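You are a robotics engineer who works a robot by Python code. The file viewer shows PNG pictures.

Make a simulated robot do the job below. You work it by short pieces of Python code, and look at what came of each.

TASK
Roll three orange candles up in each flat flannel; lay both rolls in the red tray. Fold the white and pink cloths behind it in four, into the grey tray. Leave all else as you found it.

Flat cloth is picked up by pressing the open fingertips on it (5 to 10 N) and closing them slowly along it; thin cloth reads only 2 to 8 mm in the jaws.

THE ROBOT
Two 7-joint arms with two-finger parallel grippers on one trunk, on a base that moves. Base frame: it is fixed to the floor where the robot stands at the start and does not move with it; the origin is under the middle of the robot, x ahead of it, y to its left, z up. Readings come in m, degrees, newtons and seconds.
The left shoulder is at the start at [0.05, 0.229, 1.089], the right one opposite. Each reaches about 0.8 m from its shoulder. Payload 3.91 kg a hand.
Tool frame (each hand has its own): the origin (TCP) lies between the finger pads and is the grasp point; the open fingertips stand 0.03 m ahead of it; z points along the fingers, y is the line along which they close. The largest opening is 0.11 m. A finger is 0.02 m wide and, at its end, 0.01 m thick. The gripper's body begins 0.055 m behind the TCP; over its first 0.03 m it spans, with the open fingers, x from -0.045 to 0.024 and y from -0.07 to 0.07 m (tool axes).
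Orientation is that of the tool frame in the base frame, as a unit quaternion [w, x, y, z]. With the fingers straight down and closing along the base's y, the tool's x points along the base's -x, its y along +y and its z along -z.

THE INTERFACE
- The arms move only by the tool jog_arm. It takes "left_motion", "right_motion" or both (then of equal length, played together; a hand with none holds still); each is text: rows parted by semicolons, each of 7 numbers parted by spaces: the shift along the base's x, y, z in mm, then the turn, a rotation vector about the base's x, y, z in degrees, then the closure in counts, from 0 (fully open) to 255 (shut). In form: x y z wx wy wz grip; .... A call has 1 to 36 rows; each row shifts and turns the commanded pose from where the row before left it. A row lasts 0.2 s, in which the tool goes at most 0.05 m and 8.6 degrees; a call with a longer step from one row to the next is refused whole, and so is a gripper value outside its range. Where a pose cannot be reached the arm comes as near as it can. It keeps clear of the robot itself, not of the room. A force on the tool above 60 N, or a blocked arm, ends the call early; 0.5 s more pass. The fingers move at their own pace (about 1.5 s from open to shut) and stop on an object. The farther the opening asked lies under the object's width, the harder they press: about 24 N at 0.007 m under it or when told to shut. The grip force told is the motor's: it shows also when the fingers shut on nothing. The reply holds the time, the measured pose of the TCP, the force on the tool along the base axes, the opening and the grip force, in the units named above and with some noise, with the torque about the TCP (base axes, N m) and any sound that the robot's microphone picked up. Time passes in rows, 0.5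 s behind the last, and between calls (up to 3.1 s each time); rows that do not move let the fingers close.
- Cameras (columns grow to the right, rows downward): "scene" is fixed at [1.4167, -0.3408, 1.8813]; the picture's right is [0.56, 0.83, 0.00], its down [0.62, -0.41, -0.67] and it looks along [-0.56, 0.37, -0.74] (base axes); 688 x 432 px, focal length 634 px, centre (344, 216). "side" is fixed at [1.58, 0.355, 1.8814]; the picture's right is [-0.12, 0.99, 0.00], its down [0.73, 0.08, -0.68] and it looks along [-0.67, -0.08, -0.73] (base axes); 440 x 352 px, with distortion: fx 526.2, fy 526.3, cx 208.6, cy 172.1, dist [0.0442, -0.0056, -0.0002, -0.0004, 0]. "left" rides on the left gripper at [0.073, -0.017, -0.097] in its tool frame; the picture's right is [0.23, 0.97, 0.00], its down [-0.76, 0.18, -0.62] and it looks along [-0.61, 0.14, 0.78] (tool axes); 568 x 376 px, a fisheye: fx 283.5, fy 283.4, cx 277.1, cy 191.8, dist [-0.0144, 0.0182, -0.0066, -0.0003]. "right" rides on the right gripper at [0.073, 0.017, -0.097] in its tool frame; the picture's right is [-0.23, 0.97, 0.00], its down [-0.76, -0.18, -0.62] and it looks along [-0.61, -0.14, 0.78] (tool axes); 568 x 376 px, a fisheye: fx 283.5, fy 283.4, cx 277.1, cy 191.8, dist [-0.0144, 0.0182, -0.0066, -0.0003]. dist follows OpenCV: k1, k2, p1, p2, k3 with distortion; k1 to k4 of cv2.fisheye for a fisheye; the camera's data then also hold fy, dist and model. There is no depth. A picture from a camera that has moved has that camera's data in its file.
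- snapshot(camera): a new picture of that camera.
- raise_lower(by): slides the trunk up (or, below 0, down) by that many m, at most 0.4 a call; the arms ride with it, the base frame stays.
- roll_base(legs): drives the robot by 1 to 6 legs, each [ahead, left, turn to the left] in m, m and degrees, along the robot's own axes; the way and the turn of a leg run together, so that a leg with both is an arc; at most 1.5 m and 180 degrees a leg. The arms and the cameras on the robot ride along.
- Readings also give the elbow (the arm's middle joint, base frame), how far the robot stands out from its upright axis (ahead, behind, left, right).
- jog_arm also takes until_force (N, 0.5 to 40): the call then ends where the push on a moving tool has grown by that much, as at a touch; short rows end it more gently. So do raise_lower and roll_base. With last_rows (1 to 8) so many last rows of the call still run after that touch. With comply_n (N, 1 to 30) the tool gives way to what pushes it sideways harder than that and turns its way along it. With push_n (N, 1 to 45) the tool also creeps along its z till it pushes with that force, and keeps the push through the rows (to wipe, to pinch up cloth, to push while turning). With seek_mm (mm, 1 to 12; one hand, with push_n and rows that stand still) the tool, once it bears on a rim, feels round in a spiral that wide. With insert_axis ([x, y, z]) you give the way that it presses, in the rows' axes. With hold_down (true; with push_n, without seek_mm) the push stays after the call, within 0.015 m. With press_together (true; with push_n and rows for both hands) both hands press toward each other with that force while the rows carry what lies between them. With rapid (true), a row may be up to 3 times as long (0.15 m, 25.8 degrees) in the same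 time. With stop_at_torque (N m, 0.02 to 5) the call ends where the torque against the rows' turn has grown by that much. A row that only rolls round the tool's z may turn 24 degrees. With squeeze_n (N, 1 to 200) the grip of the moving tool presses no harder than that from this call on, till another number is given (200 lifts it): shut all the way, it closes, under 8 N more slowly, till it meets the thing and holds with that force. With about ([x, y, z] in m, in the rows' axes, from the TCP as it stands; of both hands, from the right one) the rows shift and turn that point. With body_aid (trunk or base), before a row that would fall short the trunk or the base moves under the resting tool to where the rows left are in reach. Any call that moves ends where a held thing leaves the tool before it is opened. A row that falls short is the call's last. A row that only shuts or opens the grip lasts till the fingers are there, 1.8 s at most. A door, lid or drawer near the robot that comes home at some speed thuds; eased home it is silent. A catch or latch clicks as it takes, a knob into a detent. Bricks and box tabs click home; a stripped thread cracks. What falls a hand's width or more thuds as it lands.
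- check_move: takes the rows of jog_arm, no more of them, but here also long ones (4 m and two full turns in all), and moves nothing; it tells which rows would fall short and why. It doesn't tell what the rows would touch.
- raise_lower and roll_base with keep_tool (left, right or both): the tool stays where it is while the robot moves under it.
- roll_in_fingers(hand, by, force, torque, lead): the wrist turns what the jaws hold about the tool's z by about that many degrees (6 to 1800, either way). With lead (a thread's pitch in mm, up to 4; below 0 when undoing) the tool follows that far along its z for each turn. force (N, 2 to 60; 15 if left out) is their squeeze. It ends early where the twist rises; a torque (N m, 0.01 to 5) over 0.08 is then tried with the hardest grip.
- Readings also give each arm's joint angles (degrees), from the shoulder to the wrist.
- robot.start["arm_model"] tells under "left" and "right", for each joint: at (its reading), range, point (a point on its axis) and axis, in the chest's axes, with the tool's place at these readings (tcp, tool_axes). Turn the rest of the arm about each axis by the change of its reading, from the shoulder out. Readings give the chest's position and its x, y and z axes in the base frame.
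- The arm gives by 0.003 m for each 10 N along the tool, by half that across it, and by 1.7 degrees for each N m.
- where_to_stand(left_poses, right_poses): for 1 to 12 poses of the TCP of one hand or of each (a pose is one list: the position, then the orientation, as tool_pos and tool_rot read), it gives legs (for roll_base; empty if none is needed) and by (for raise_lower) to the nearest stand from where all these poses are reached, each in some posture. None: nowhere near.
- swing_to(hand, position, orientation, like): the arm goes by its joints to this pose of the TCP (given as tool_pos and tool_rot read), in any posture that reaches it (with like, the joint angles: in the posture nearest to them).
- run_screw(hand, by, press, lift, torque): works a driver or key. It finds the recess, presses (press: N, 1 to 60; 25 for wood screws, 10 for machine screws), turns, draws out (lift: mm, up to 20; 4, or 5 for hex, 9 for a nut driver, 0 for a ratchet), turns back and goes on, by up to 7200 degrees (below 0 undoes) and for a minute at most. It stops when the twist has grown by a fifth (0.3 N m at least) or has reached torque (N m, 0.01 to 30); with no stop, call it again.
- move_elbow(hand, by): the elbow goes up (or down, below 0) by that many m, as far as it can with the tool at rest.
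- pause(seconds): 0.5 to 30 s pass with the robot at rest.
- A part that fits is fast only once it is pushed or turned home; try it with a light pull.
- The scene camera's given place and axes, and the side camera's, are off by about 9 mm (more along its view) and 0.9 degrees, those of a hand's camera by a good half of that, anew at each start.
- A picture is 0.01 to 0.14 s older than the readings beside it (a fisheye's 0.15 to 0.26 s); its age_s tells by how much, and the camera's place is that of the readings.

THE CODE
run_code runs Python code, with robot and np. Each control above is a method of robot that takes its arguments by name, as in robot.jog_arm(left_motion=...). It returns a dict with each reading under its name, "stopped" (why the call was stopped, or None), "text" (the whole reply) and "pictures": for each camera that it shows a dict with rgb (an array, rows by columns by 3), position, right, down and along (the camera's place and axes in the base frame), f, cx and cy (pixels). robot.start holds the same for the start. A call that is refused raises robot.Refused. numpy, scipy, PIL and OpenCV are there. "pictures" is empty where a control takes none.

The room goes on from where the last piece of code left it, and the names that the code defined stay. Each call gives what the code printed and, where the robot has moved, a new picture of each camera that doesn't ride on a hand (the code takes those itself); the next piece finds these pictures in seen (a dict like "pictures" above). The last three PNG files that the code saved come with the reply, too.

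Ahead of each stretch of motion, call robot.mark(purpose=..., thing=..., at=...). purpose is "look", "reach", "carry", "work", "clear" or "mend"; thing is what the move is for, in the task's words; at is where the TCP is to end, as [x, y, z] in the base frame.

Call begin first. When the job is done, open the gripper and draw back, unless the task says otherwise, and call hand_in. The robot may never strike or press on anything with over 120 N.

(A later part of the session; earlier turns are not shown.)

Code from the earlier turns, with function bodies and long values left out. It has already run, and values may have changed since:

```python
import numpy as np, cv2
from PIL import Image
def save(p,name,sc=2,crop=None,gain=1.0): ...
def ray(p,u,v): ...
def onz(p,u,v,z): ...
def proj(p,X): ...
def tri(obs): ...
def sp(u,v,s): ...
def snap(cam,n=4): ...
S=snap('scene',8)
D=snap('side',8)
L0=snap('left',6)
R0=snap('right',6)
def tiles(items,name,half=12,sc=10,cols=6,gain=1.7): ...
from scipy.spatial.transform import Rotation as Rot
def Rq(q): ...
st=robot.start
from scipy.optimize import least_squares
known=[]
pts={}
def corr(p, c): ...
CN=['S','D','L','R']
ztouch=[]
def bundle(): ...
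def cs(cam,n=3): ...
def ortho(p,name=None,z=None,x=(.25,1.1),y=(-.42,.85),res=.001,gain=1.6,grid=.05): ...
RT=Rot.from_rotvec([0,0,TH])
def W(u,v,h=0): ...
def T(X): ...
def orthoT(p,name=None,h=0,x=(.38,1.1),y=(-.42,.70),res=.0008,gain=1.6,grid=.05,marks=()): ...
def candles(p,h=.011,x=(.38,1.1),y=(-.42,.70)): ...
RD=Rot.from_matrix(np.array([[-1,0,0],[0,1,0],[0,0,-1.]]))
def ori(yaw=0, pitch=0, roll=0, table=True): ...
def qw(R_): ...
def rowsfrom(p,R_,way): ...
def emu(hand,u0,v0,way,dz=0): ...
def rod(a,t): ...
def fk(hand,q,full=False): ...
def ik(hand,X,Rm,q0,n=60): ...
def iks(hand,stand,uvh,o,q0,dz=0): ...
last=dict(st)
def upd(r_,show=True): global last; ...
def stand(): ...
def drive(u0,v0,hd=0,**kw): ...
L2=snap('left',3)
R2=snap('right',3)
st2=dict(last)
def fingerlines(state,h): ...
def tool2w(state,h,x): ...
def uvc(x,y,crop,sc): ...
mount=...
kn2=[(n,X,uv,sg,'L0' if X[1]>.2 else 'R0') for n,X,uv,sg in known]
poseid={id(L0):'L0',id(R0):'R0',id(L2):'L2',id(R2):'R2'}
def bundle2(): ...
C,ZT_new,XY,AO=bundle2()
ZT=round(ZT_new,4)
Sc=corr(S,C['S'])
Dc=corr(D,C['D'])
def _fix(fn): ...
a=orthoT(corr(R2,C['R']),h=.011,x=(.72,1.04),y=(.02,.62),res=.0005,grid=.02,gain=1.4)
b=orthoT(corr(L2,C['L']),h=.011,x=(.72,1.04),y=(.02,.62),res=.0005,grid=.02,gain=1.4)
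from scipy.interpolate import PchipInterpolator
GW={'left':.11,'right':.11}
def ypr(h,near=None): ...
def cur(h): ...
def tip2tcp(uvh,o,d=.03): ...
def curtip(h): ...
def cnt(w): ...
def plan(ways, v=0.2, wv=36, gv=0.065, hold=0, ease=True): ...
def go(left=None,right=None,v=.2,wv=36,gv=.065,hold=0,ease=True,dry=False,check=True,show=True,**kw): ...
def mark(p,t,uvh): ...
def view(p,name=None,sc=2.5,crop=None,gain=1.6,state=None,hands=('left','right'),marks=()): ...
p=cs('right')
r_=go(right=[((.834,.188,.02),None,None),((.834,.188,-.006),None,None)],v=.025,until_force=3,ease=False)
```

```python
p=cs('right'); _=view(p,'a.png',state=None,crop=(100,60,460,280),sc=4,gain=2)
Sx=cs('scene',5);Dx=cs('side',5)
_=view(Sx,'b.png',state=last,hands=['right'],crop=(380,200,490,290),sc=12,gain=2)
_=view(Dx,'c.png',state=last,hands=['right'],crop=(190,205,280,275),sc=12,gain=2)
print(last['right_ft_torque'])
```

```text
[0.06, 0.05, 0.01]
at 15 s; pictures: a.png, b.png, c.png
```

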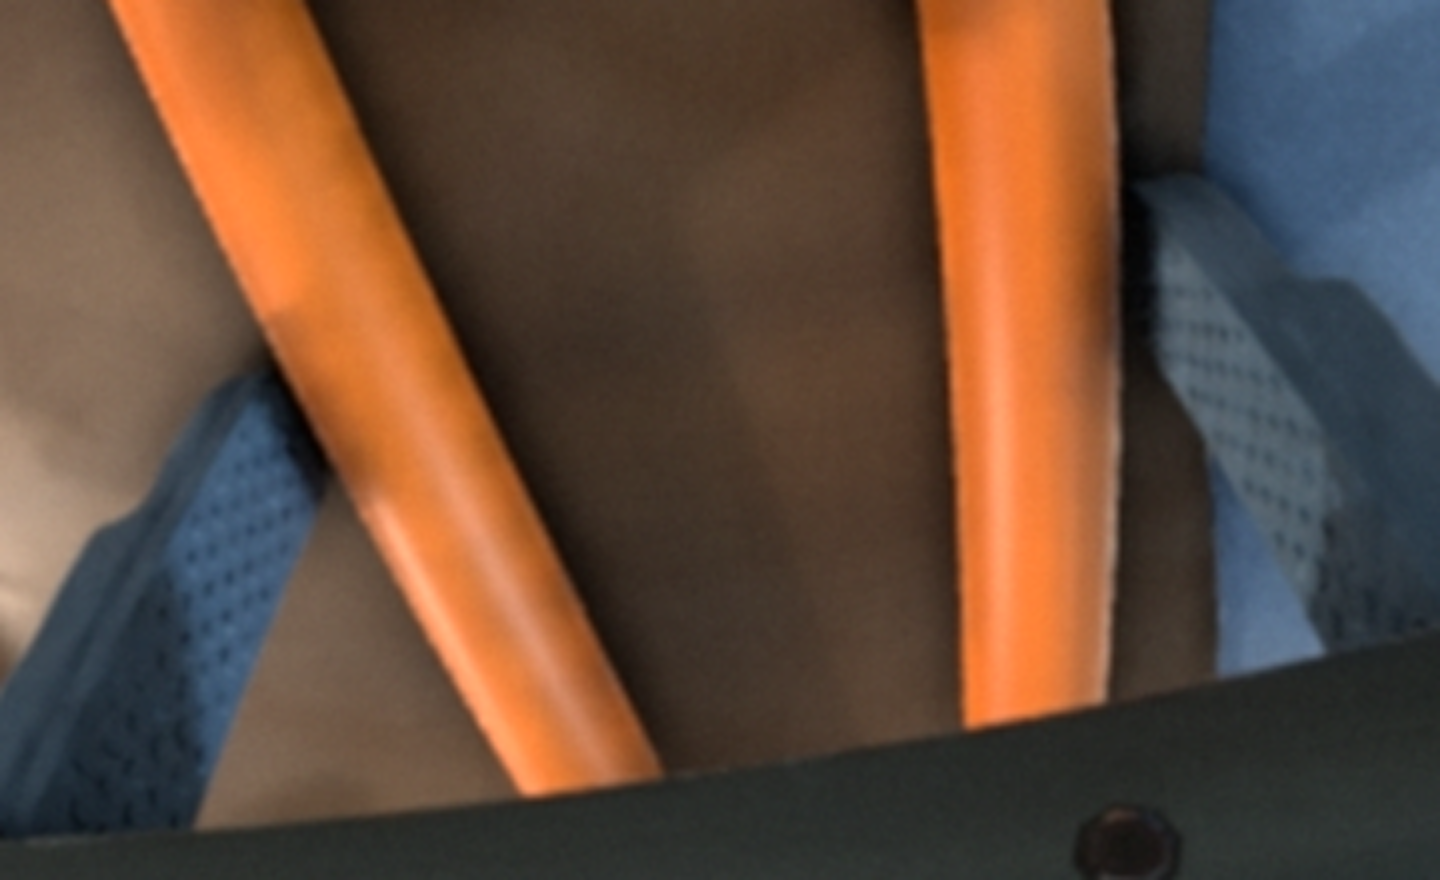

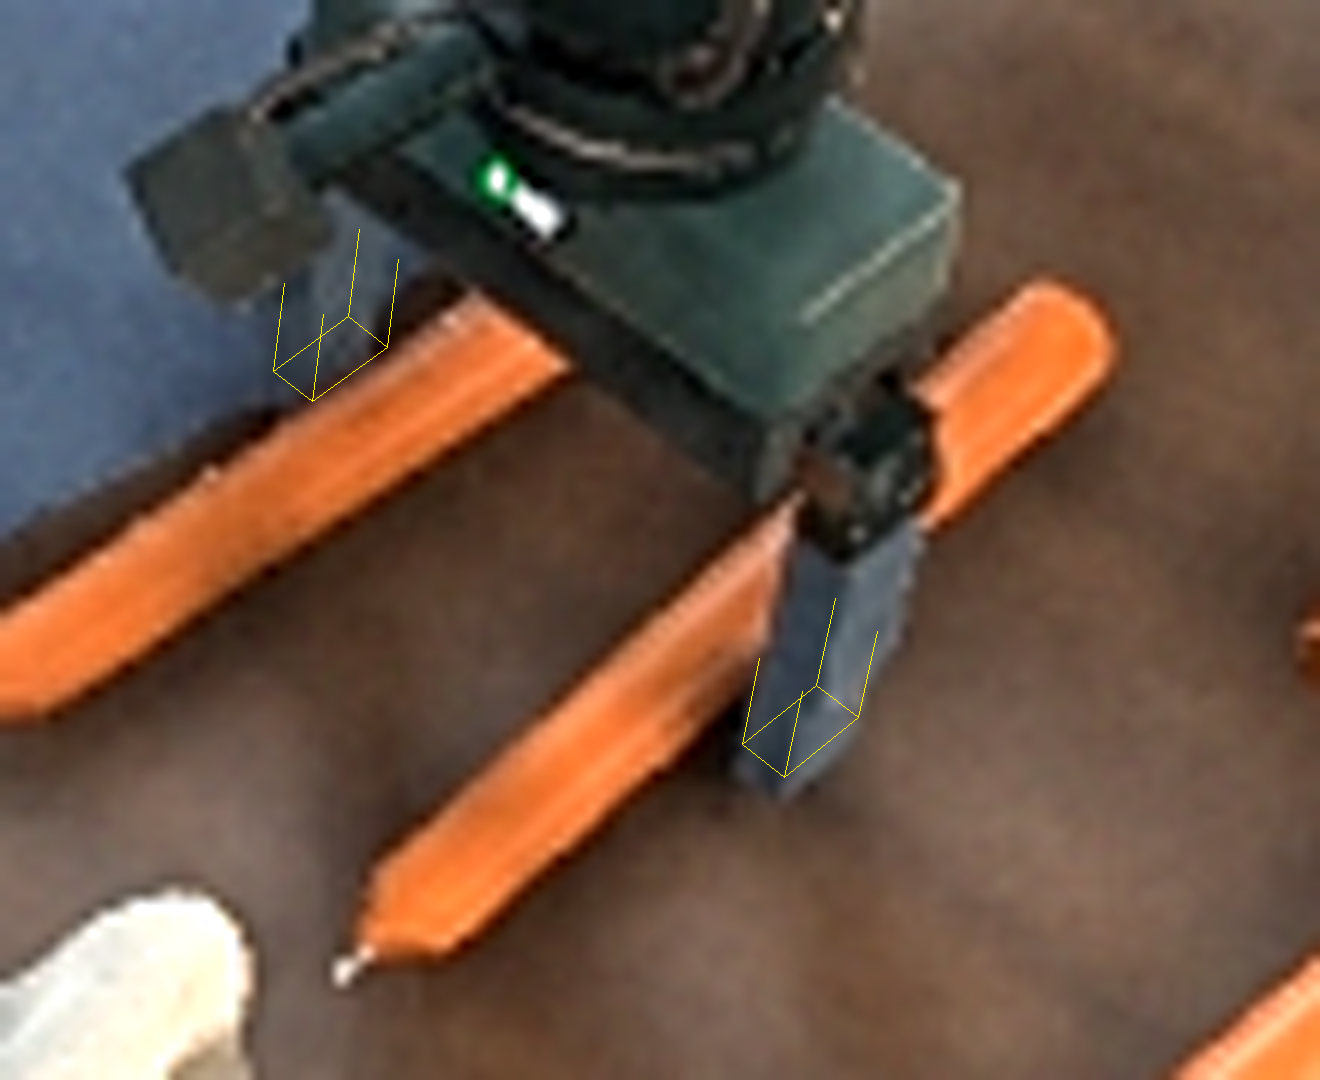

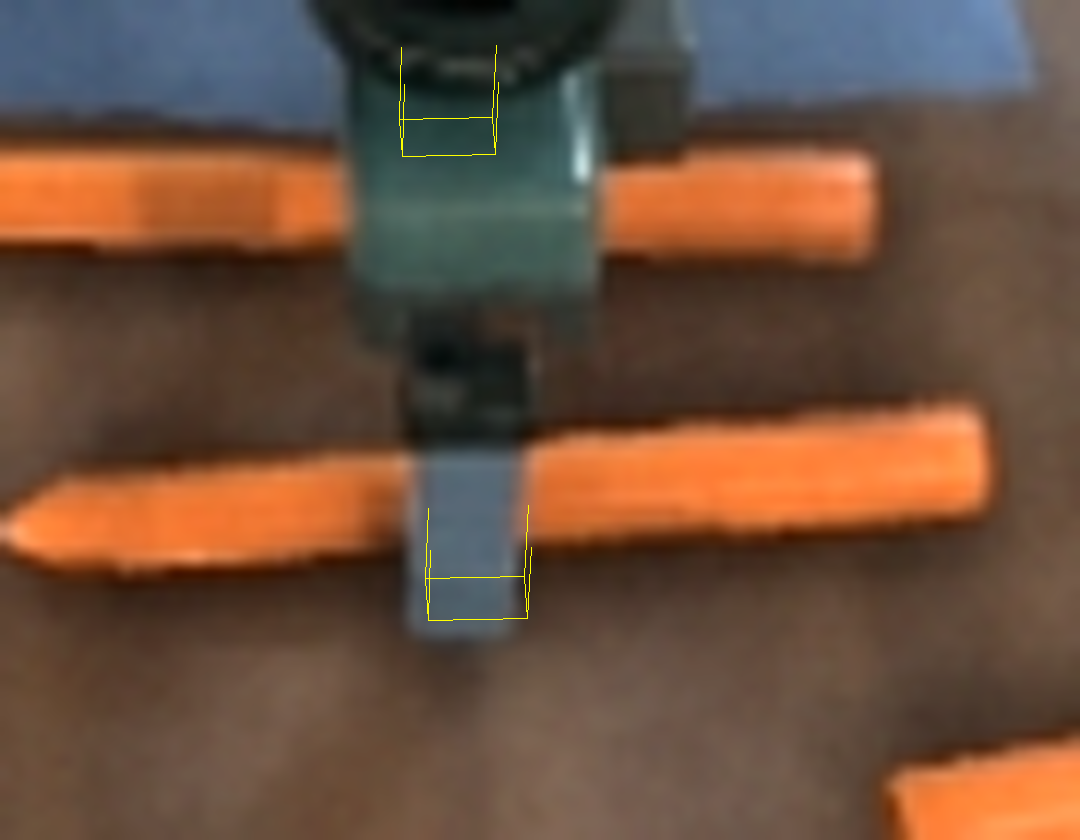

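```python
def upd(r_,show=True):
    global last
    last={**last,**{k:v for k,v in r_.items() if k!='pictures'}}
    if show:
        s='t=%.1f stopped=%s'%(last['time_s'],(r_.get('stopped') or '')[:90])
        for h in('left','right'):
            s+='\n  %s tip=%s o=%s F=%s w=%.4f gf=%.1f'%(h[0],curtip(h).round(4),ypr(h).round(0),np.round(last[h+'_force'],1),last[h+'_grip_width'],last[h+'_gripper_force'])
        print(s)
        for k in r_:
            if k not in st and 'joints allow' not in k and not k.startswith('stopped in'): print('  ',k,':',r_[k])
    return r_
np.set_printoptions(suppress=True)
r_=go(right=[((.834,.188,.009),None,None),(None,None,.04),(None,None,.025)],gv=.04,hold=2,ease=False,squeeze_n=14)
p=cs('right'); _=view(p,'a.png',gain=1.6)
```

```text
t=24.7 stopped=
  l tip=[0.8867 0.3903 0.1595] o=[-82. -12.   0.] F=[0.  0.1 0.2] w=0.1100 gf=0.0
  r tip=[0.8337 0.1878 0.0091] o=[90.  0.  0.] F=[-0.1 -0.3  0.1] w=0.0365 gf=14.2
   left_mean force : [0.13, 0.23, 0.07]
   right_mean force : [-0.12, -0.17, 0.12]
at 25 s; pictures: scene, side, a.png
```

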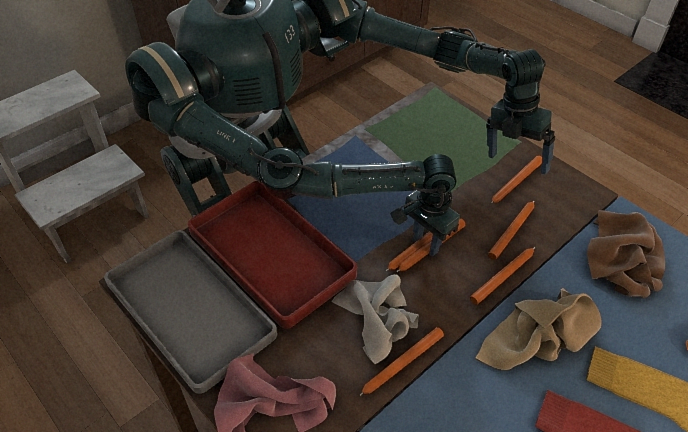

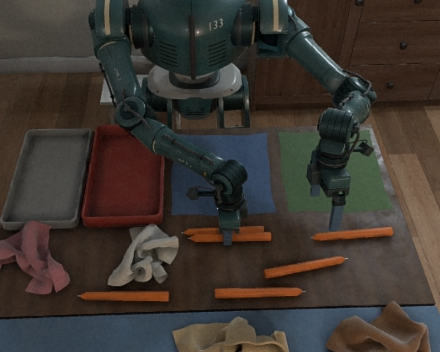

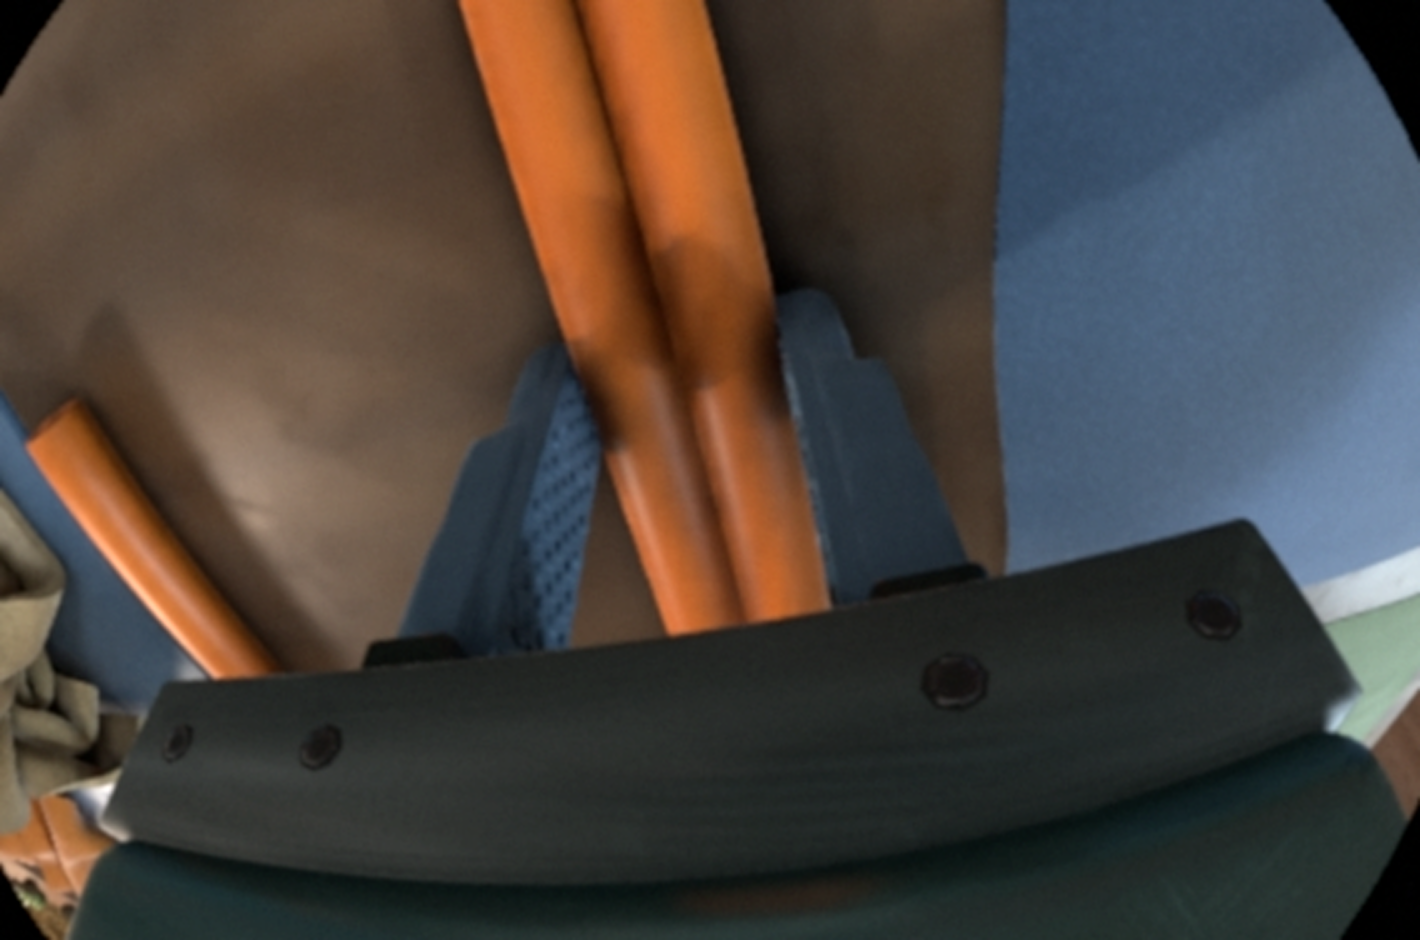

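```python
mark('carry','orange candles',(.578,.189,.008))
go(right=[((.822,.188,.03),None,None),((.60,.189,.035),None,None),((.578,.189,.02),None,None)],v=[.07,.16,.07])
p=cs('right'); _=view(p,'a.png',gain=1.6,sc=1.5)
r_=go(right=[((.578,.189,.002),None,None)],v=.015,until_force=2.5,ease=False)
print(last['right_joint angles'])
```

```text
t=27.8 stopped=
  l tip=[0.8868 0.3903 0.1596] o=[-82. -12.   0.] F=[0.1 0.2 0. ] w=0.1100 gf=0.1
  r tip=[0.5779 0.1884 0.0186] o=[90.  0.  0.] F=[ 0.1 -0.4 -1. ] w=0.0365 gf=13.7
t=30.0 stopped=stopped in row 5 (right hand): the force on the tool changed by as much as was asked; the 
  l tip=[0.8866 0.3903 0.1594] o=[-82. -12.   0.] F=[0.  0.2 0.2] w=0.1100 gf=0.1
  r tip=[0.5773 0.1893 0.0098] o=[90.  0.  0.] F=[-0.4 -0.2  0.7] w=0.0365 gf=13.1
[71.0, 0.5, -86.9, 106.9, 72.6, -98.1, 14.6]
at 30 s; pictures: scene, side, a.png
```

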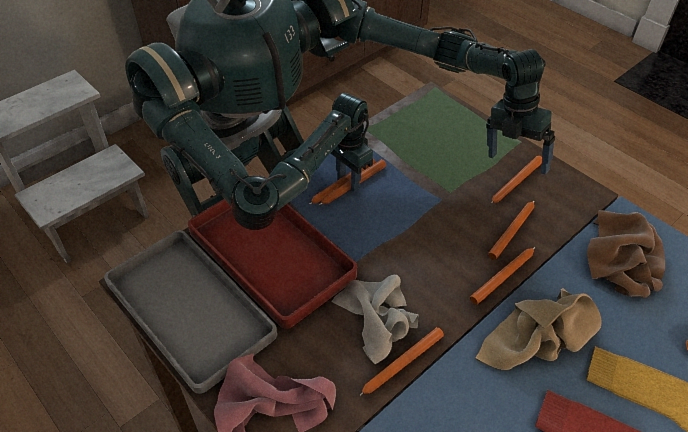

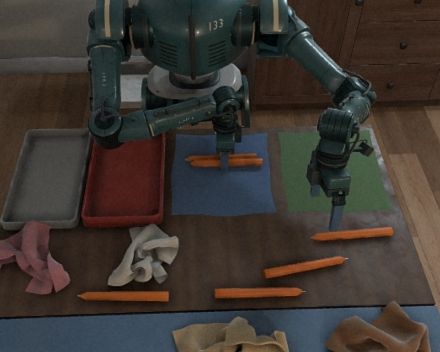

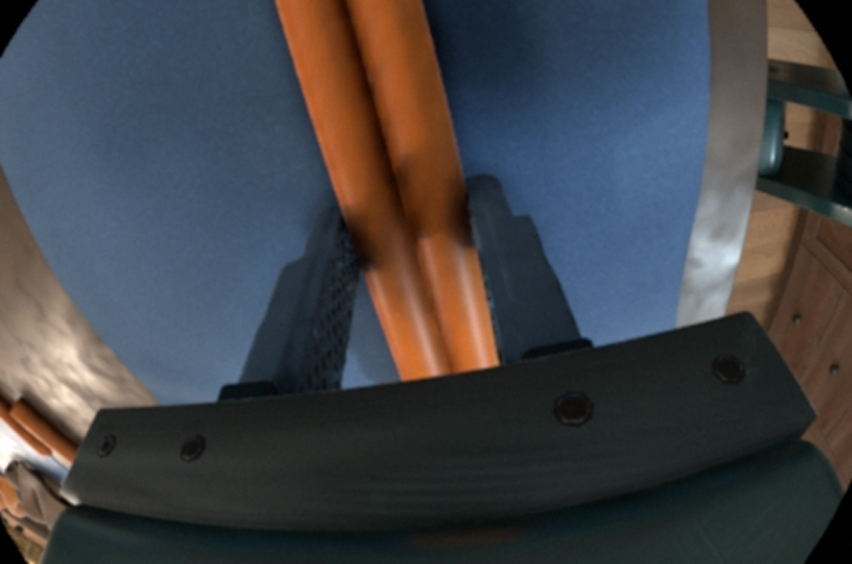

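```python
mark('clear','orange candles',(.578,.189,.04))
r_=go(right=[(None,None,.044)],gv=1,ease=False,show=False)
for t in(-15,-16,-17,-18):
    print(t,[ (q.round(0),round(e,4)) for q,e,el in [iks('right',stand(),tip2tcp((1.0,-.05,.009),(87,t,0)),(87,t),last['right_joint angles'])]])
mark('reach','orange candle',(.992,-.05,.045))
Rw=[((.579,.189,.045),None,None),((.72,.11,.11),(89,-4),.042),((.93,-.04,.105),(87,-15),.04),((.990,-.05,.045),(87,-17),.036)]
Lw=[((.89,.388,.15),None,.1),((.915,.372,.10),(-80,-7),.07),((.934,.362,.06),(-79.3,-3),.05),((.935,.361,.035),(-79.3,-2),.044)]
go(right=Rw,left=Lw,v=[.08,.22,.22,.13])
pr=cs('right');pl=cs('left')
Image.fromarray(np.hstack([view(pr,sc=1.5),view(pl,sc=1.5)])).save('a.png')
a=orthoT(pr,h=.014,x=(.90,1.06),y=(-.17,.07),res=.0003,grid=.01,marks=[(1.0,-.05)]);b=orthoT(pl,h=.010,x=(.86,1.02),y=(.24,.48),res=.0003,grid=.01,marks=[(.935,.361)])
Image.fromarray(np.hstack([a[:,:795],b[:,:795]][::-1])).save('b.png')
```

```text
-15 [(array([ 81.,   3., -79.,  19.,  73., -71., -70.]), np.float64(0.0001))]
-16 [(array([ 81.,   5., -80.,  24.,  72., -70., -67.]), np.float64(0.0))]
-17 [(array([ 80.,   7., -80.,  28.,  71., -70., -64.]), np.float64(0.0001))]
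-18 [(array([ 80.,   9., -80.,  32.,  70., -69., -63.]), np.float64(0.0001))]
t=35.0 stopped=
  l tip=[0.9349 0.361  0.0353] o=[-79.  -2.  -0.] F=[-0.2  0.1  0.2] w=0.0441 gf=0.0
  r tip=[ 0.9906 -0.0498  0.0451] o=[ 87. -17.  -0.] F=[ 0.1  0.  -0.1] w=0.0375 gf=0.0
at 35 s; pictures: scene, side, a.png, b.png
```

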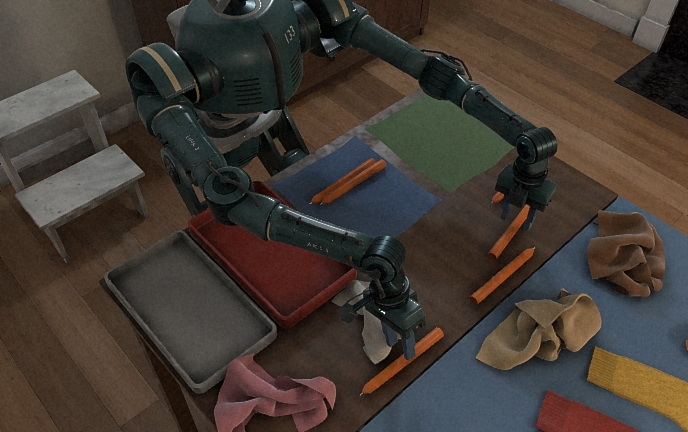

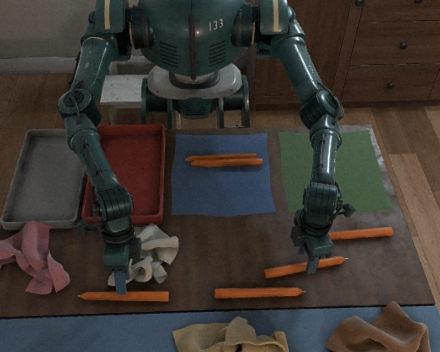

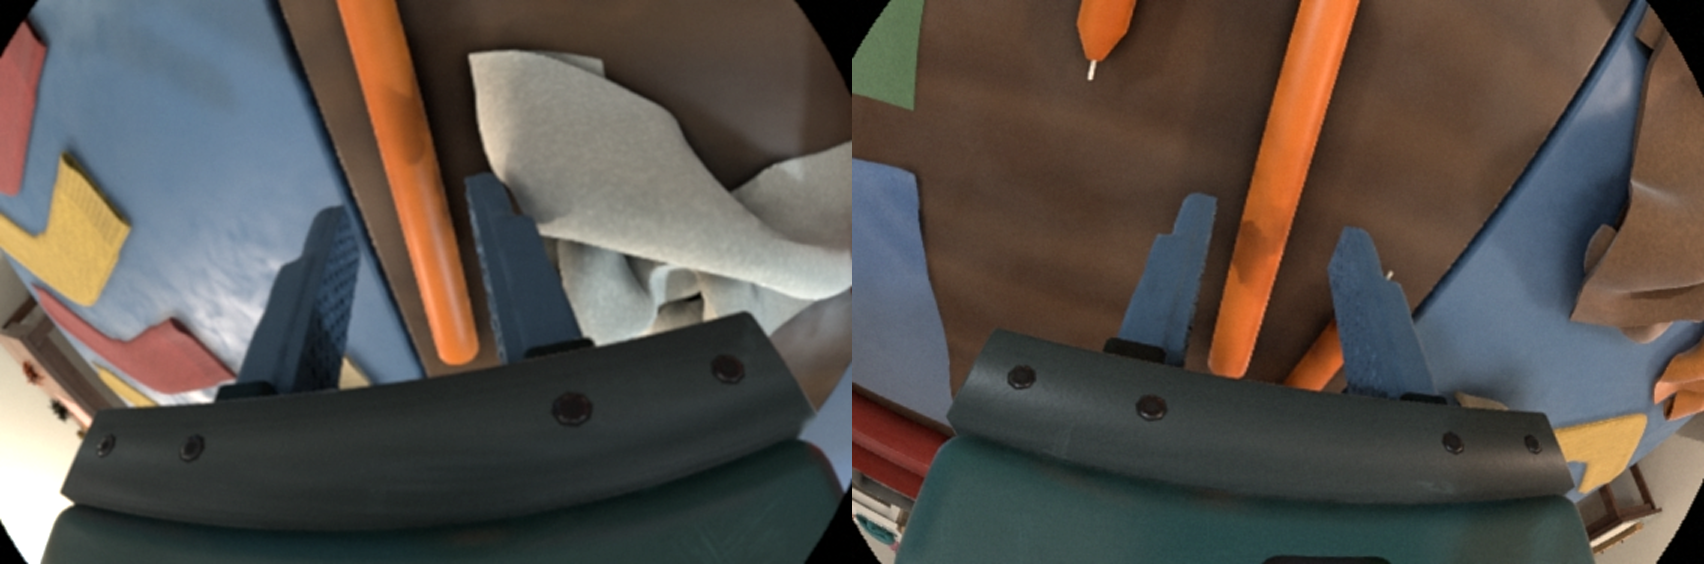

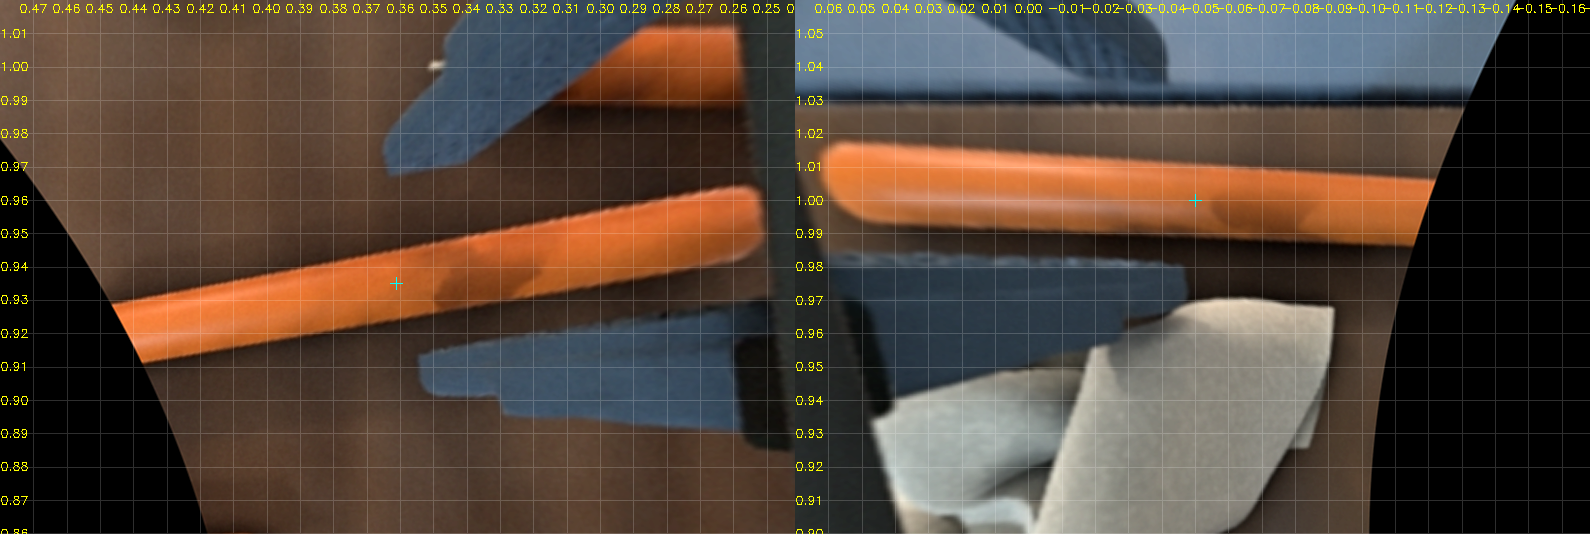

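```python
mark('reach','orange candle',(1.001,-.05,.012))
go(right=[((.998,-.05,.028),(87,-15.5),.031),((1.001,-.05,.016),None,None),((1.0012,-.05,.002),None,None)],v=.025,until_force=2.5,ease=False)
mark('reach','orange candle',(.935,.361,.002))
go(left=[((.935,.361,-.006),None,None)],v=.025,until_force=2.5,ease=False)
tl=curtip('left');tr=curtip('right')
go(left=[(tl+[0,0,.0015],None,0.005)],right=[(tr+[0,0,-.0003],None,0.005)],gv=1,ease=False,hold=5,squeeze_n=14)
pr=cs('right');pl=cs('left')
Image.fromarray(np.hstack([view(pr,sc=2.5,crop=(130,30,430,260)),view(pl,sc=2.5,crop=(130,30,430,260))])).save('a.png')
```

```text
t=37.4 stopped=stopped in row 10 (right hand): the force on the tool changed by as much as was asked; the
  l tip=[0.9348 0.3611 0.0351] o=[-79.  -2.  -0.] F=[0.1 0.3 0.1] w=0.0441 gf=0.1
  r tip=[ 1.0003 -0.0501  0.0121] o=[ 87. -16.  -0.] F=[-0.4  0.4  0.7] w=0.0332 gf=0.2
t=39.5 stopped=stopped in row 8 (left hand): the force on the tool changed by as much as was asked; the c
  l tip=[0.9345 0.361  0.0063] o=[-79.  -2.  -0.] F=[-0.1 -0.3  0.1] w=0.0441 gf=0.8
  r tip=[ 1.0004 -0.0505  0.0121] o=[ 87. -16.  -0.] F=[-0.1 -0.4  0.5] w=0.0330 gf=0.1
t=40.9 stopped=
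  l tip=[0.9348 0.361  0.0076] o=[-79.  -2.  -0.] F=[-0.2  0.3 -0.1] w=0.0181 gf=13.8
  r tip=[ 1.0003 -0.0502  0.0121] o=[ 87. -16.  -0.] F=[0.2 0.  0. ] w=0.0190 gf=14.1
   left_mean force : [-0.13, 0.32, -0.01]
   right_mean force : [0.26, -0.15, 0.05]
at 41 s; pictures: scene, side, a.png
```

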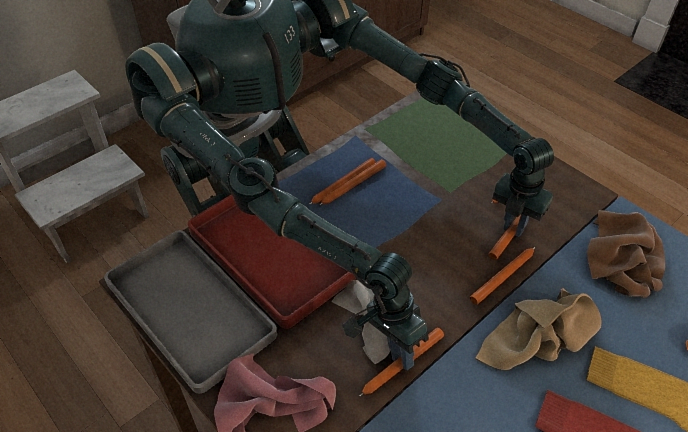

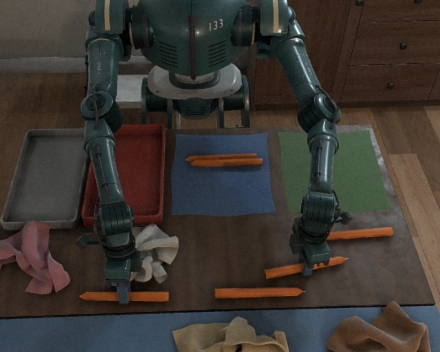

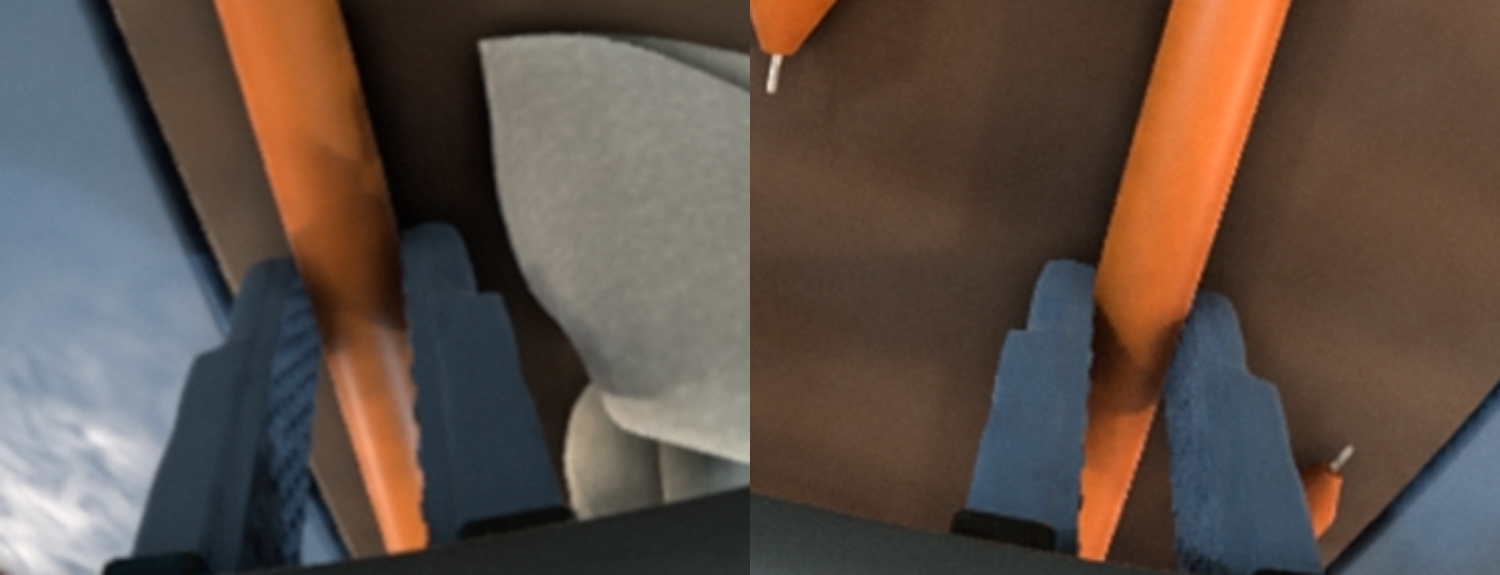

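```python
mark('carry','orange candles',(.578,.188,.045))
Rw=[((.998,-.05,.04),None,None),((.96,-.035,.095),(88,-14),None),((.80,.07,.10),(90,-6),None),((.60,.18,.065),(90,0),None),((.578,.188,.047),None,None)]
Lw=[((.934,.362,.022),None,None),((.925,.385,.04),(-80.5,-1.5),None),((.895,.46,.042),(-84,0),None),((.883,.494,.03),(-86.4,0),None),((.882,.496,.016),None,None)]
go(right=Rw,left=Lw,v=[.05,.13,.19,.19,.08])
pr=cs('right');pl=cs('left')
Image.fromarray(np.hstack([view(pr,sc=1.5),view(pl,sc=1.5)])).save('a.png')
a=orthoT(pr,h=.016,x=(.50,.66),y=(.07,.31),res=.0003,grid=.01,marks=[(.578,.188)]);b=orthoT(pl,h=.015,x=(.78,.94),y=(.38,.62),res=.0003,grid=.01,marks=[(.882,.496)])
Image.fromarray(np.hstack([a[:533,:795],b[:533,:795]][::-1])).save('b.png')
```

```text
t=45.4 stopped=
  l tip=[0.8819 0.4964 0.0162] o=[-86.  -0.  -0.] F=[ 0.   0.2 -0.5] w=0.0181 gf=13.1
  r tip=[0.5778 0.1883 0.0472] o=[90. -0. -0.] F=[ 0.3 -0.1 -0.4] w=0.0190 gf=14.1
at 45 s; pictures: scene, side, a.png, b.png
```

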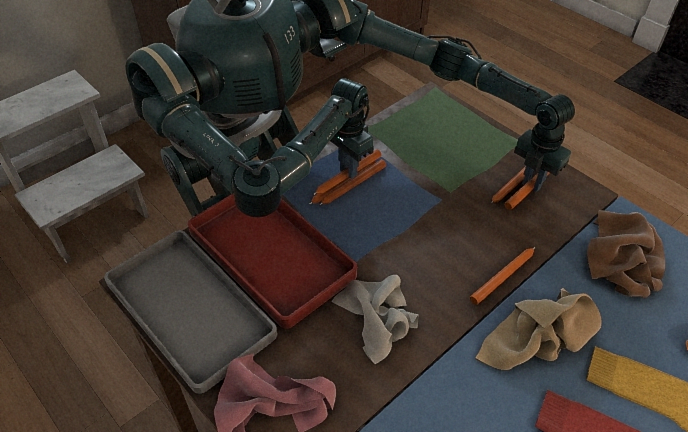

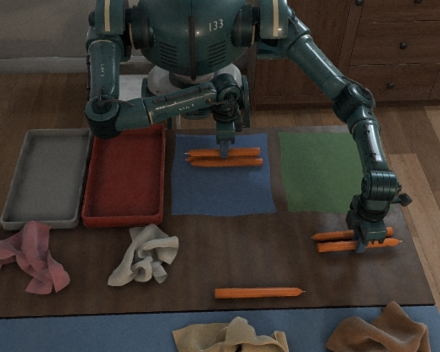

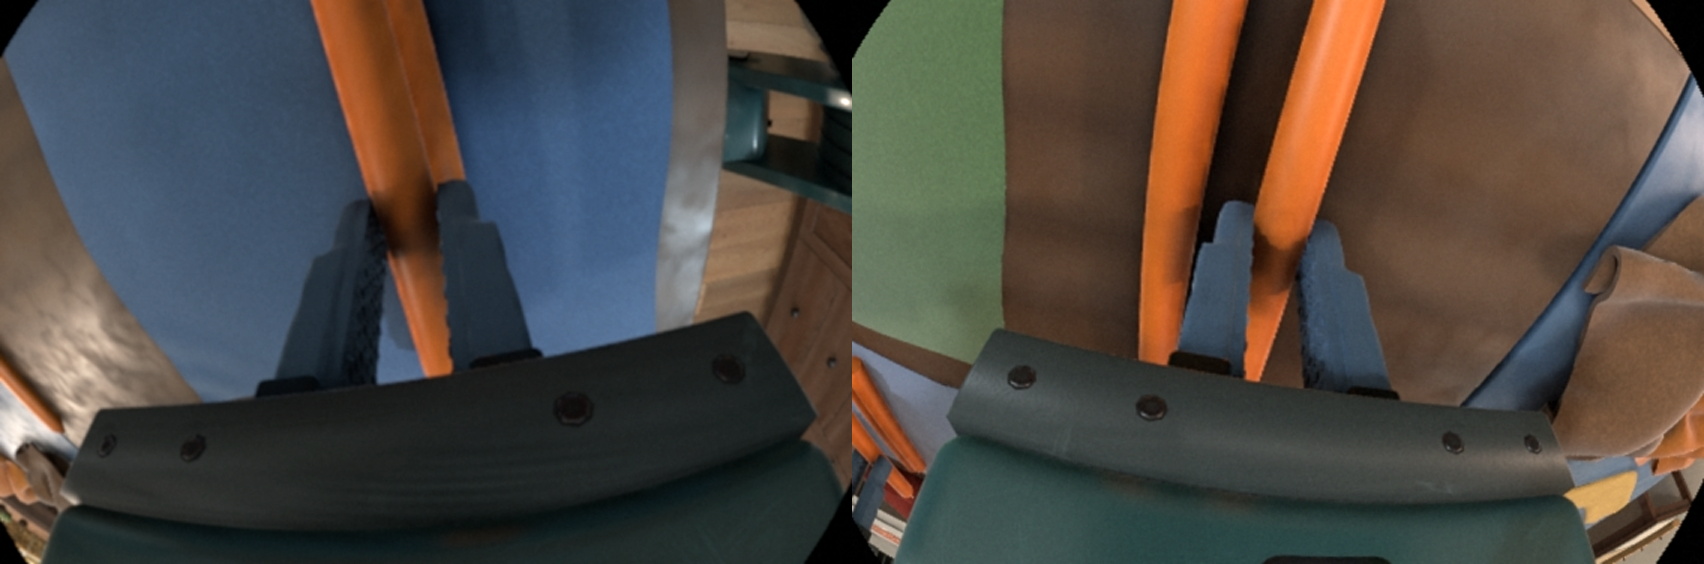

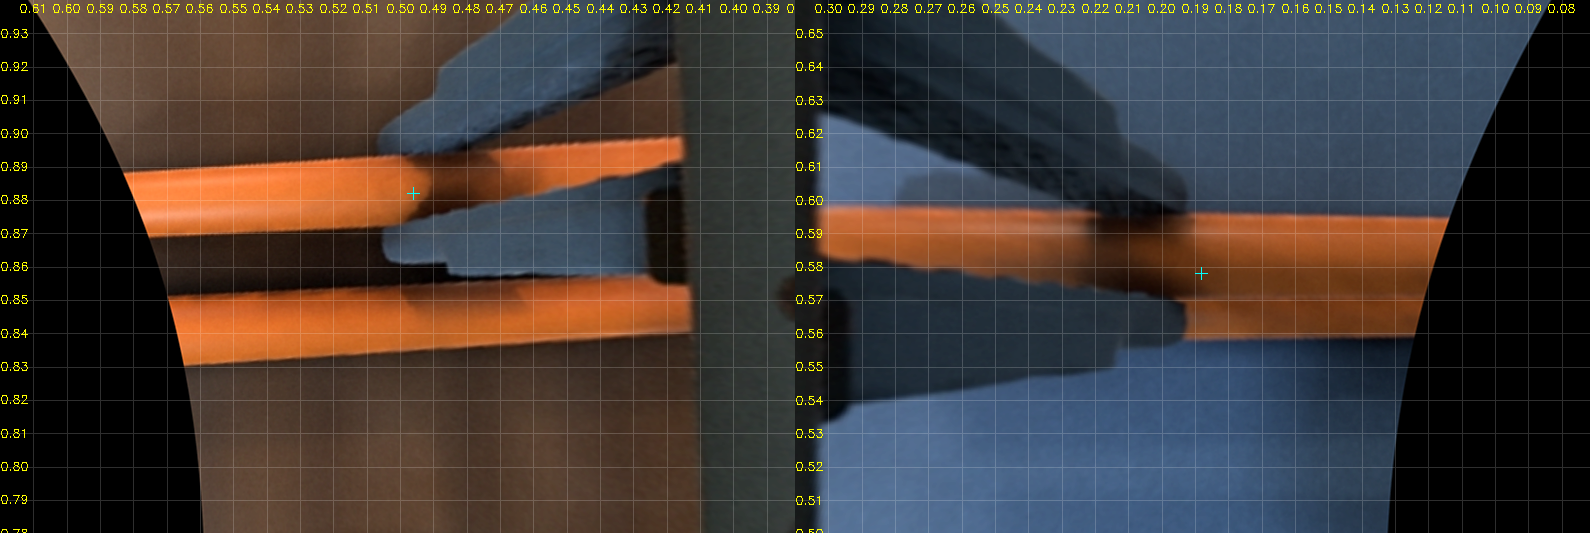

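```python
go(right=[((.5775,.188,.0312),None,None)],left=[((.882,.496,.0074),None,None)],v=.02,hold=3)
pr=cs('right'); Dx=cs('side',4)
_=view(pr,'a.png',sc=3,crop=(130,0,430,260))
```

```text
t=47.3 stopped=
  l tip=[0.882  0.4955 0.0073] o=[-86.  -0.  -0.] F=[0.4 0.  0. ] w=0.0181 gf=13.5
  r tip=[0.5779 0.1876 0.0314] o=[90. -0.  0.] F=[0.2 0.1 0. ] w=0.0190 gf=14.3
   left_mean force : [0.2, 0.2, -0.1]
   right_mean force : [0.1, 0.08, 0.03]
at 47 s; pictures: scene, side, a.png
```

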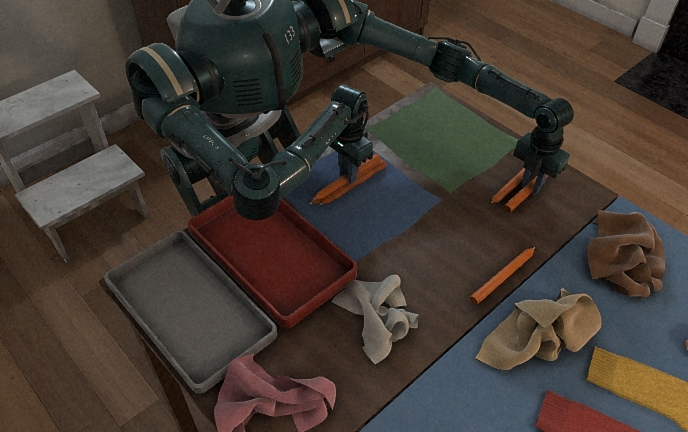

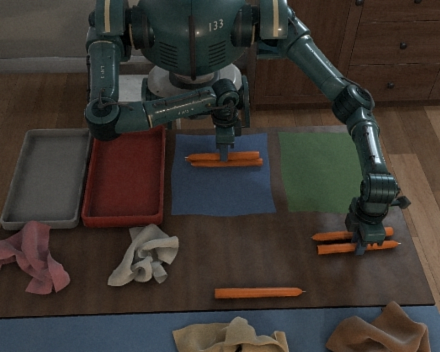

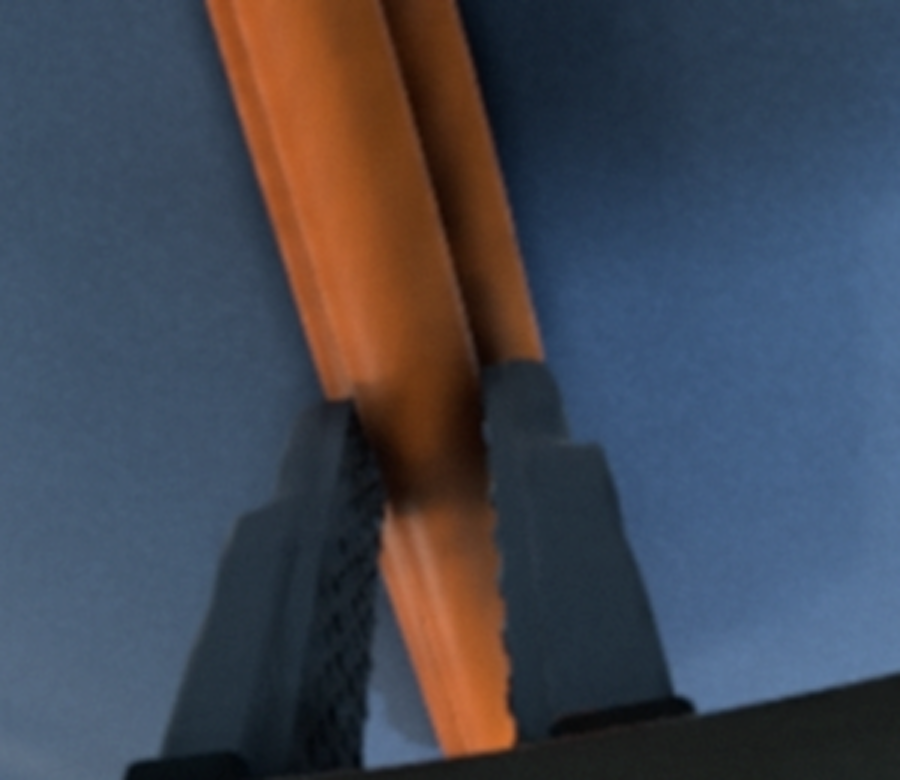

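```python
mark('clear','orange candles',(.578,.188,.06))
go(right=[(None,None,.026)],left=[(None,None,.0245)],gv=1,ease=False,hold=1)
pr=cs('right')
_=view(pr,'a.png',sc=3,crop=(130,0,430,260))
```

```text
t=48.1 stopped=
  l tip=[0.8819 0.4957 0.0072] o=[-86.  -0.  -0.] F=[0.1 0.4 0. ] w=0.0251 gf=0.0
  r tip=[0.578  0.1876 0.031 ] o=[90.  0.  0.] F=[ 0.  -0.4 -0.1] w=0.0260 gf=0.1
   left_mean force : [0.18, 0.29, 0.03]
   right_mean force : [0.1, -0.15, -0.03]
at 48 s; pictures: scene, side, a.png
```

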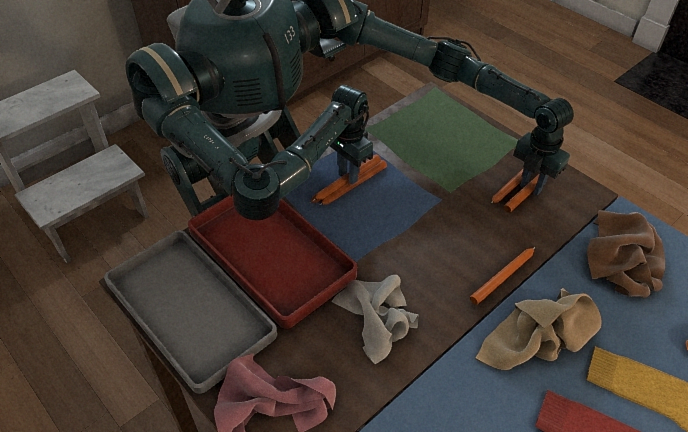

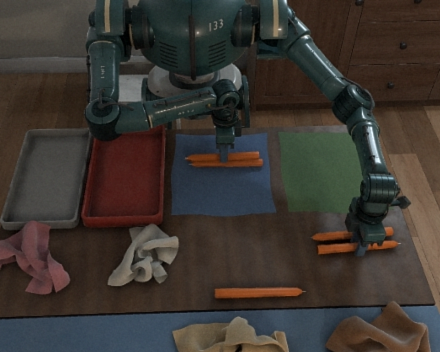

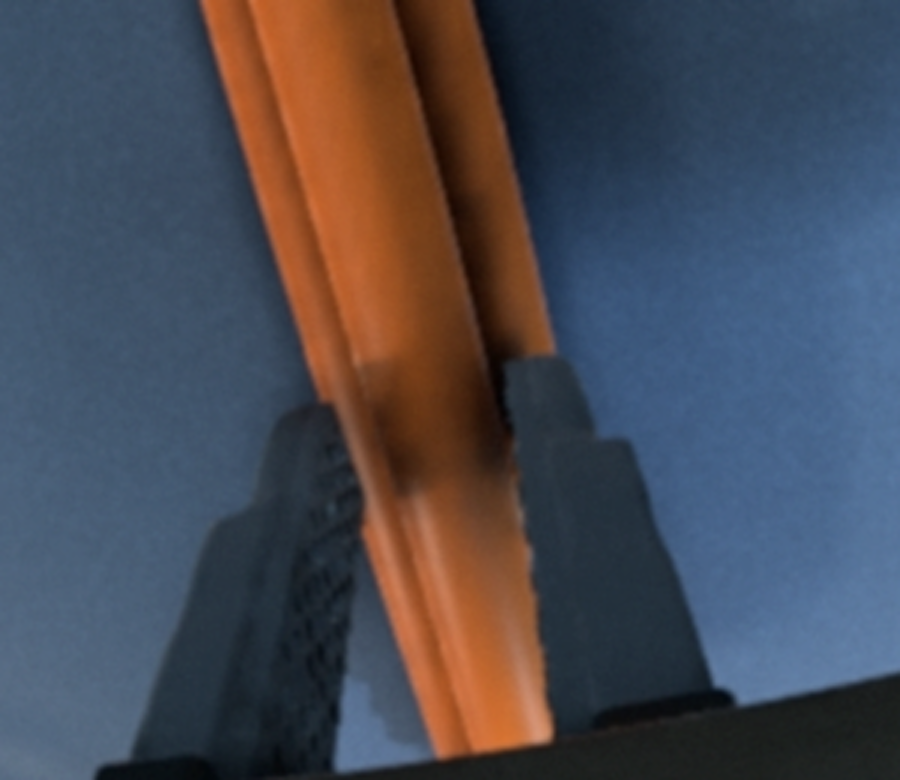

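```python
mark('reach','orange candles',(.864,.496,.0075))
go(left=[((.882,.496,.03),None,None),((.874,.496,.036),None,.05),((.864,.496,.03),None,.074),((.864,.496,.0072),None,None)],right=[((.578,.188,.055),None,None),((.578,.18,.075),None,None),((.578,.15,.095),None,None),((.578,.12,.10),None,None)],v=.08)
go(left=[(None,None,.02)],gv=1,ease=False,hold=3,squeeze_n=14)
pr=cs('right');pl=cs('left')
Image.fromarray(np.hstack([view(pr,sc=1.5),view(pl,sc=1.5)])).save('a.png')
```

```text
t=50.4 stopped=
  l tip=[0.8641 0.496  0.0077] o=[-87.  -0.  -0.] F=[ 0.   0.3 -0.1] w=0.0743 gf=0.1
  r tip=[0.5783 0.1199 0.1001] o=[90. -0. -0.] F=[ 0.2 -0.2  0.1] w=0.0260 gf=0.1
t=56.1 stopped=
  l tip=[0.864  0.496  0.0077] o=[-86.  -0.  -0.] F=[-0.3  0.3 -0.3] w=0.0365 gf=14.0
  r tip=[0.5783 0.1201 0.0999] o=[90. -0. -0.] F=[ 0.  -0.2  0.1] w=0.0260 gf=0.0
   left_mean force : [-0.1, 0.3, -0.05]
   right_mean force : [-0.03, -0.09, 0.02]
at 57 s; pictures: scene, side, a.png
```

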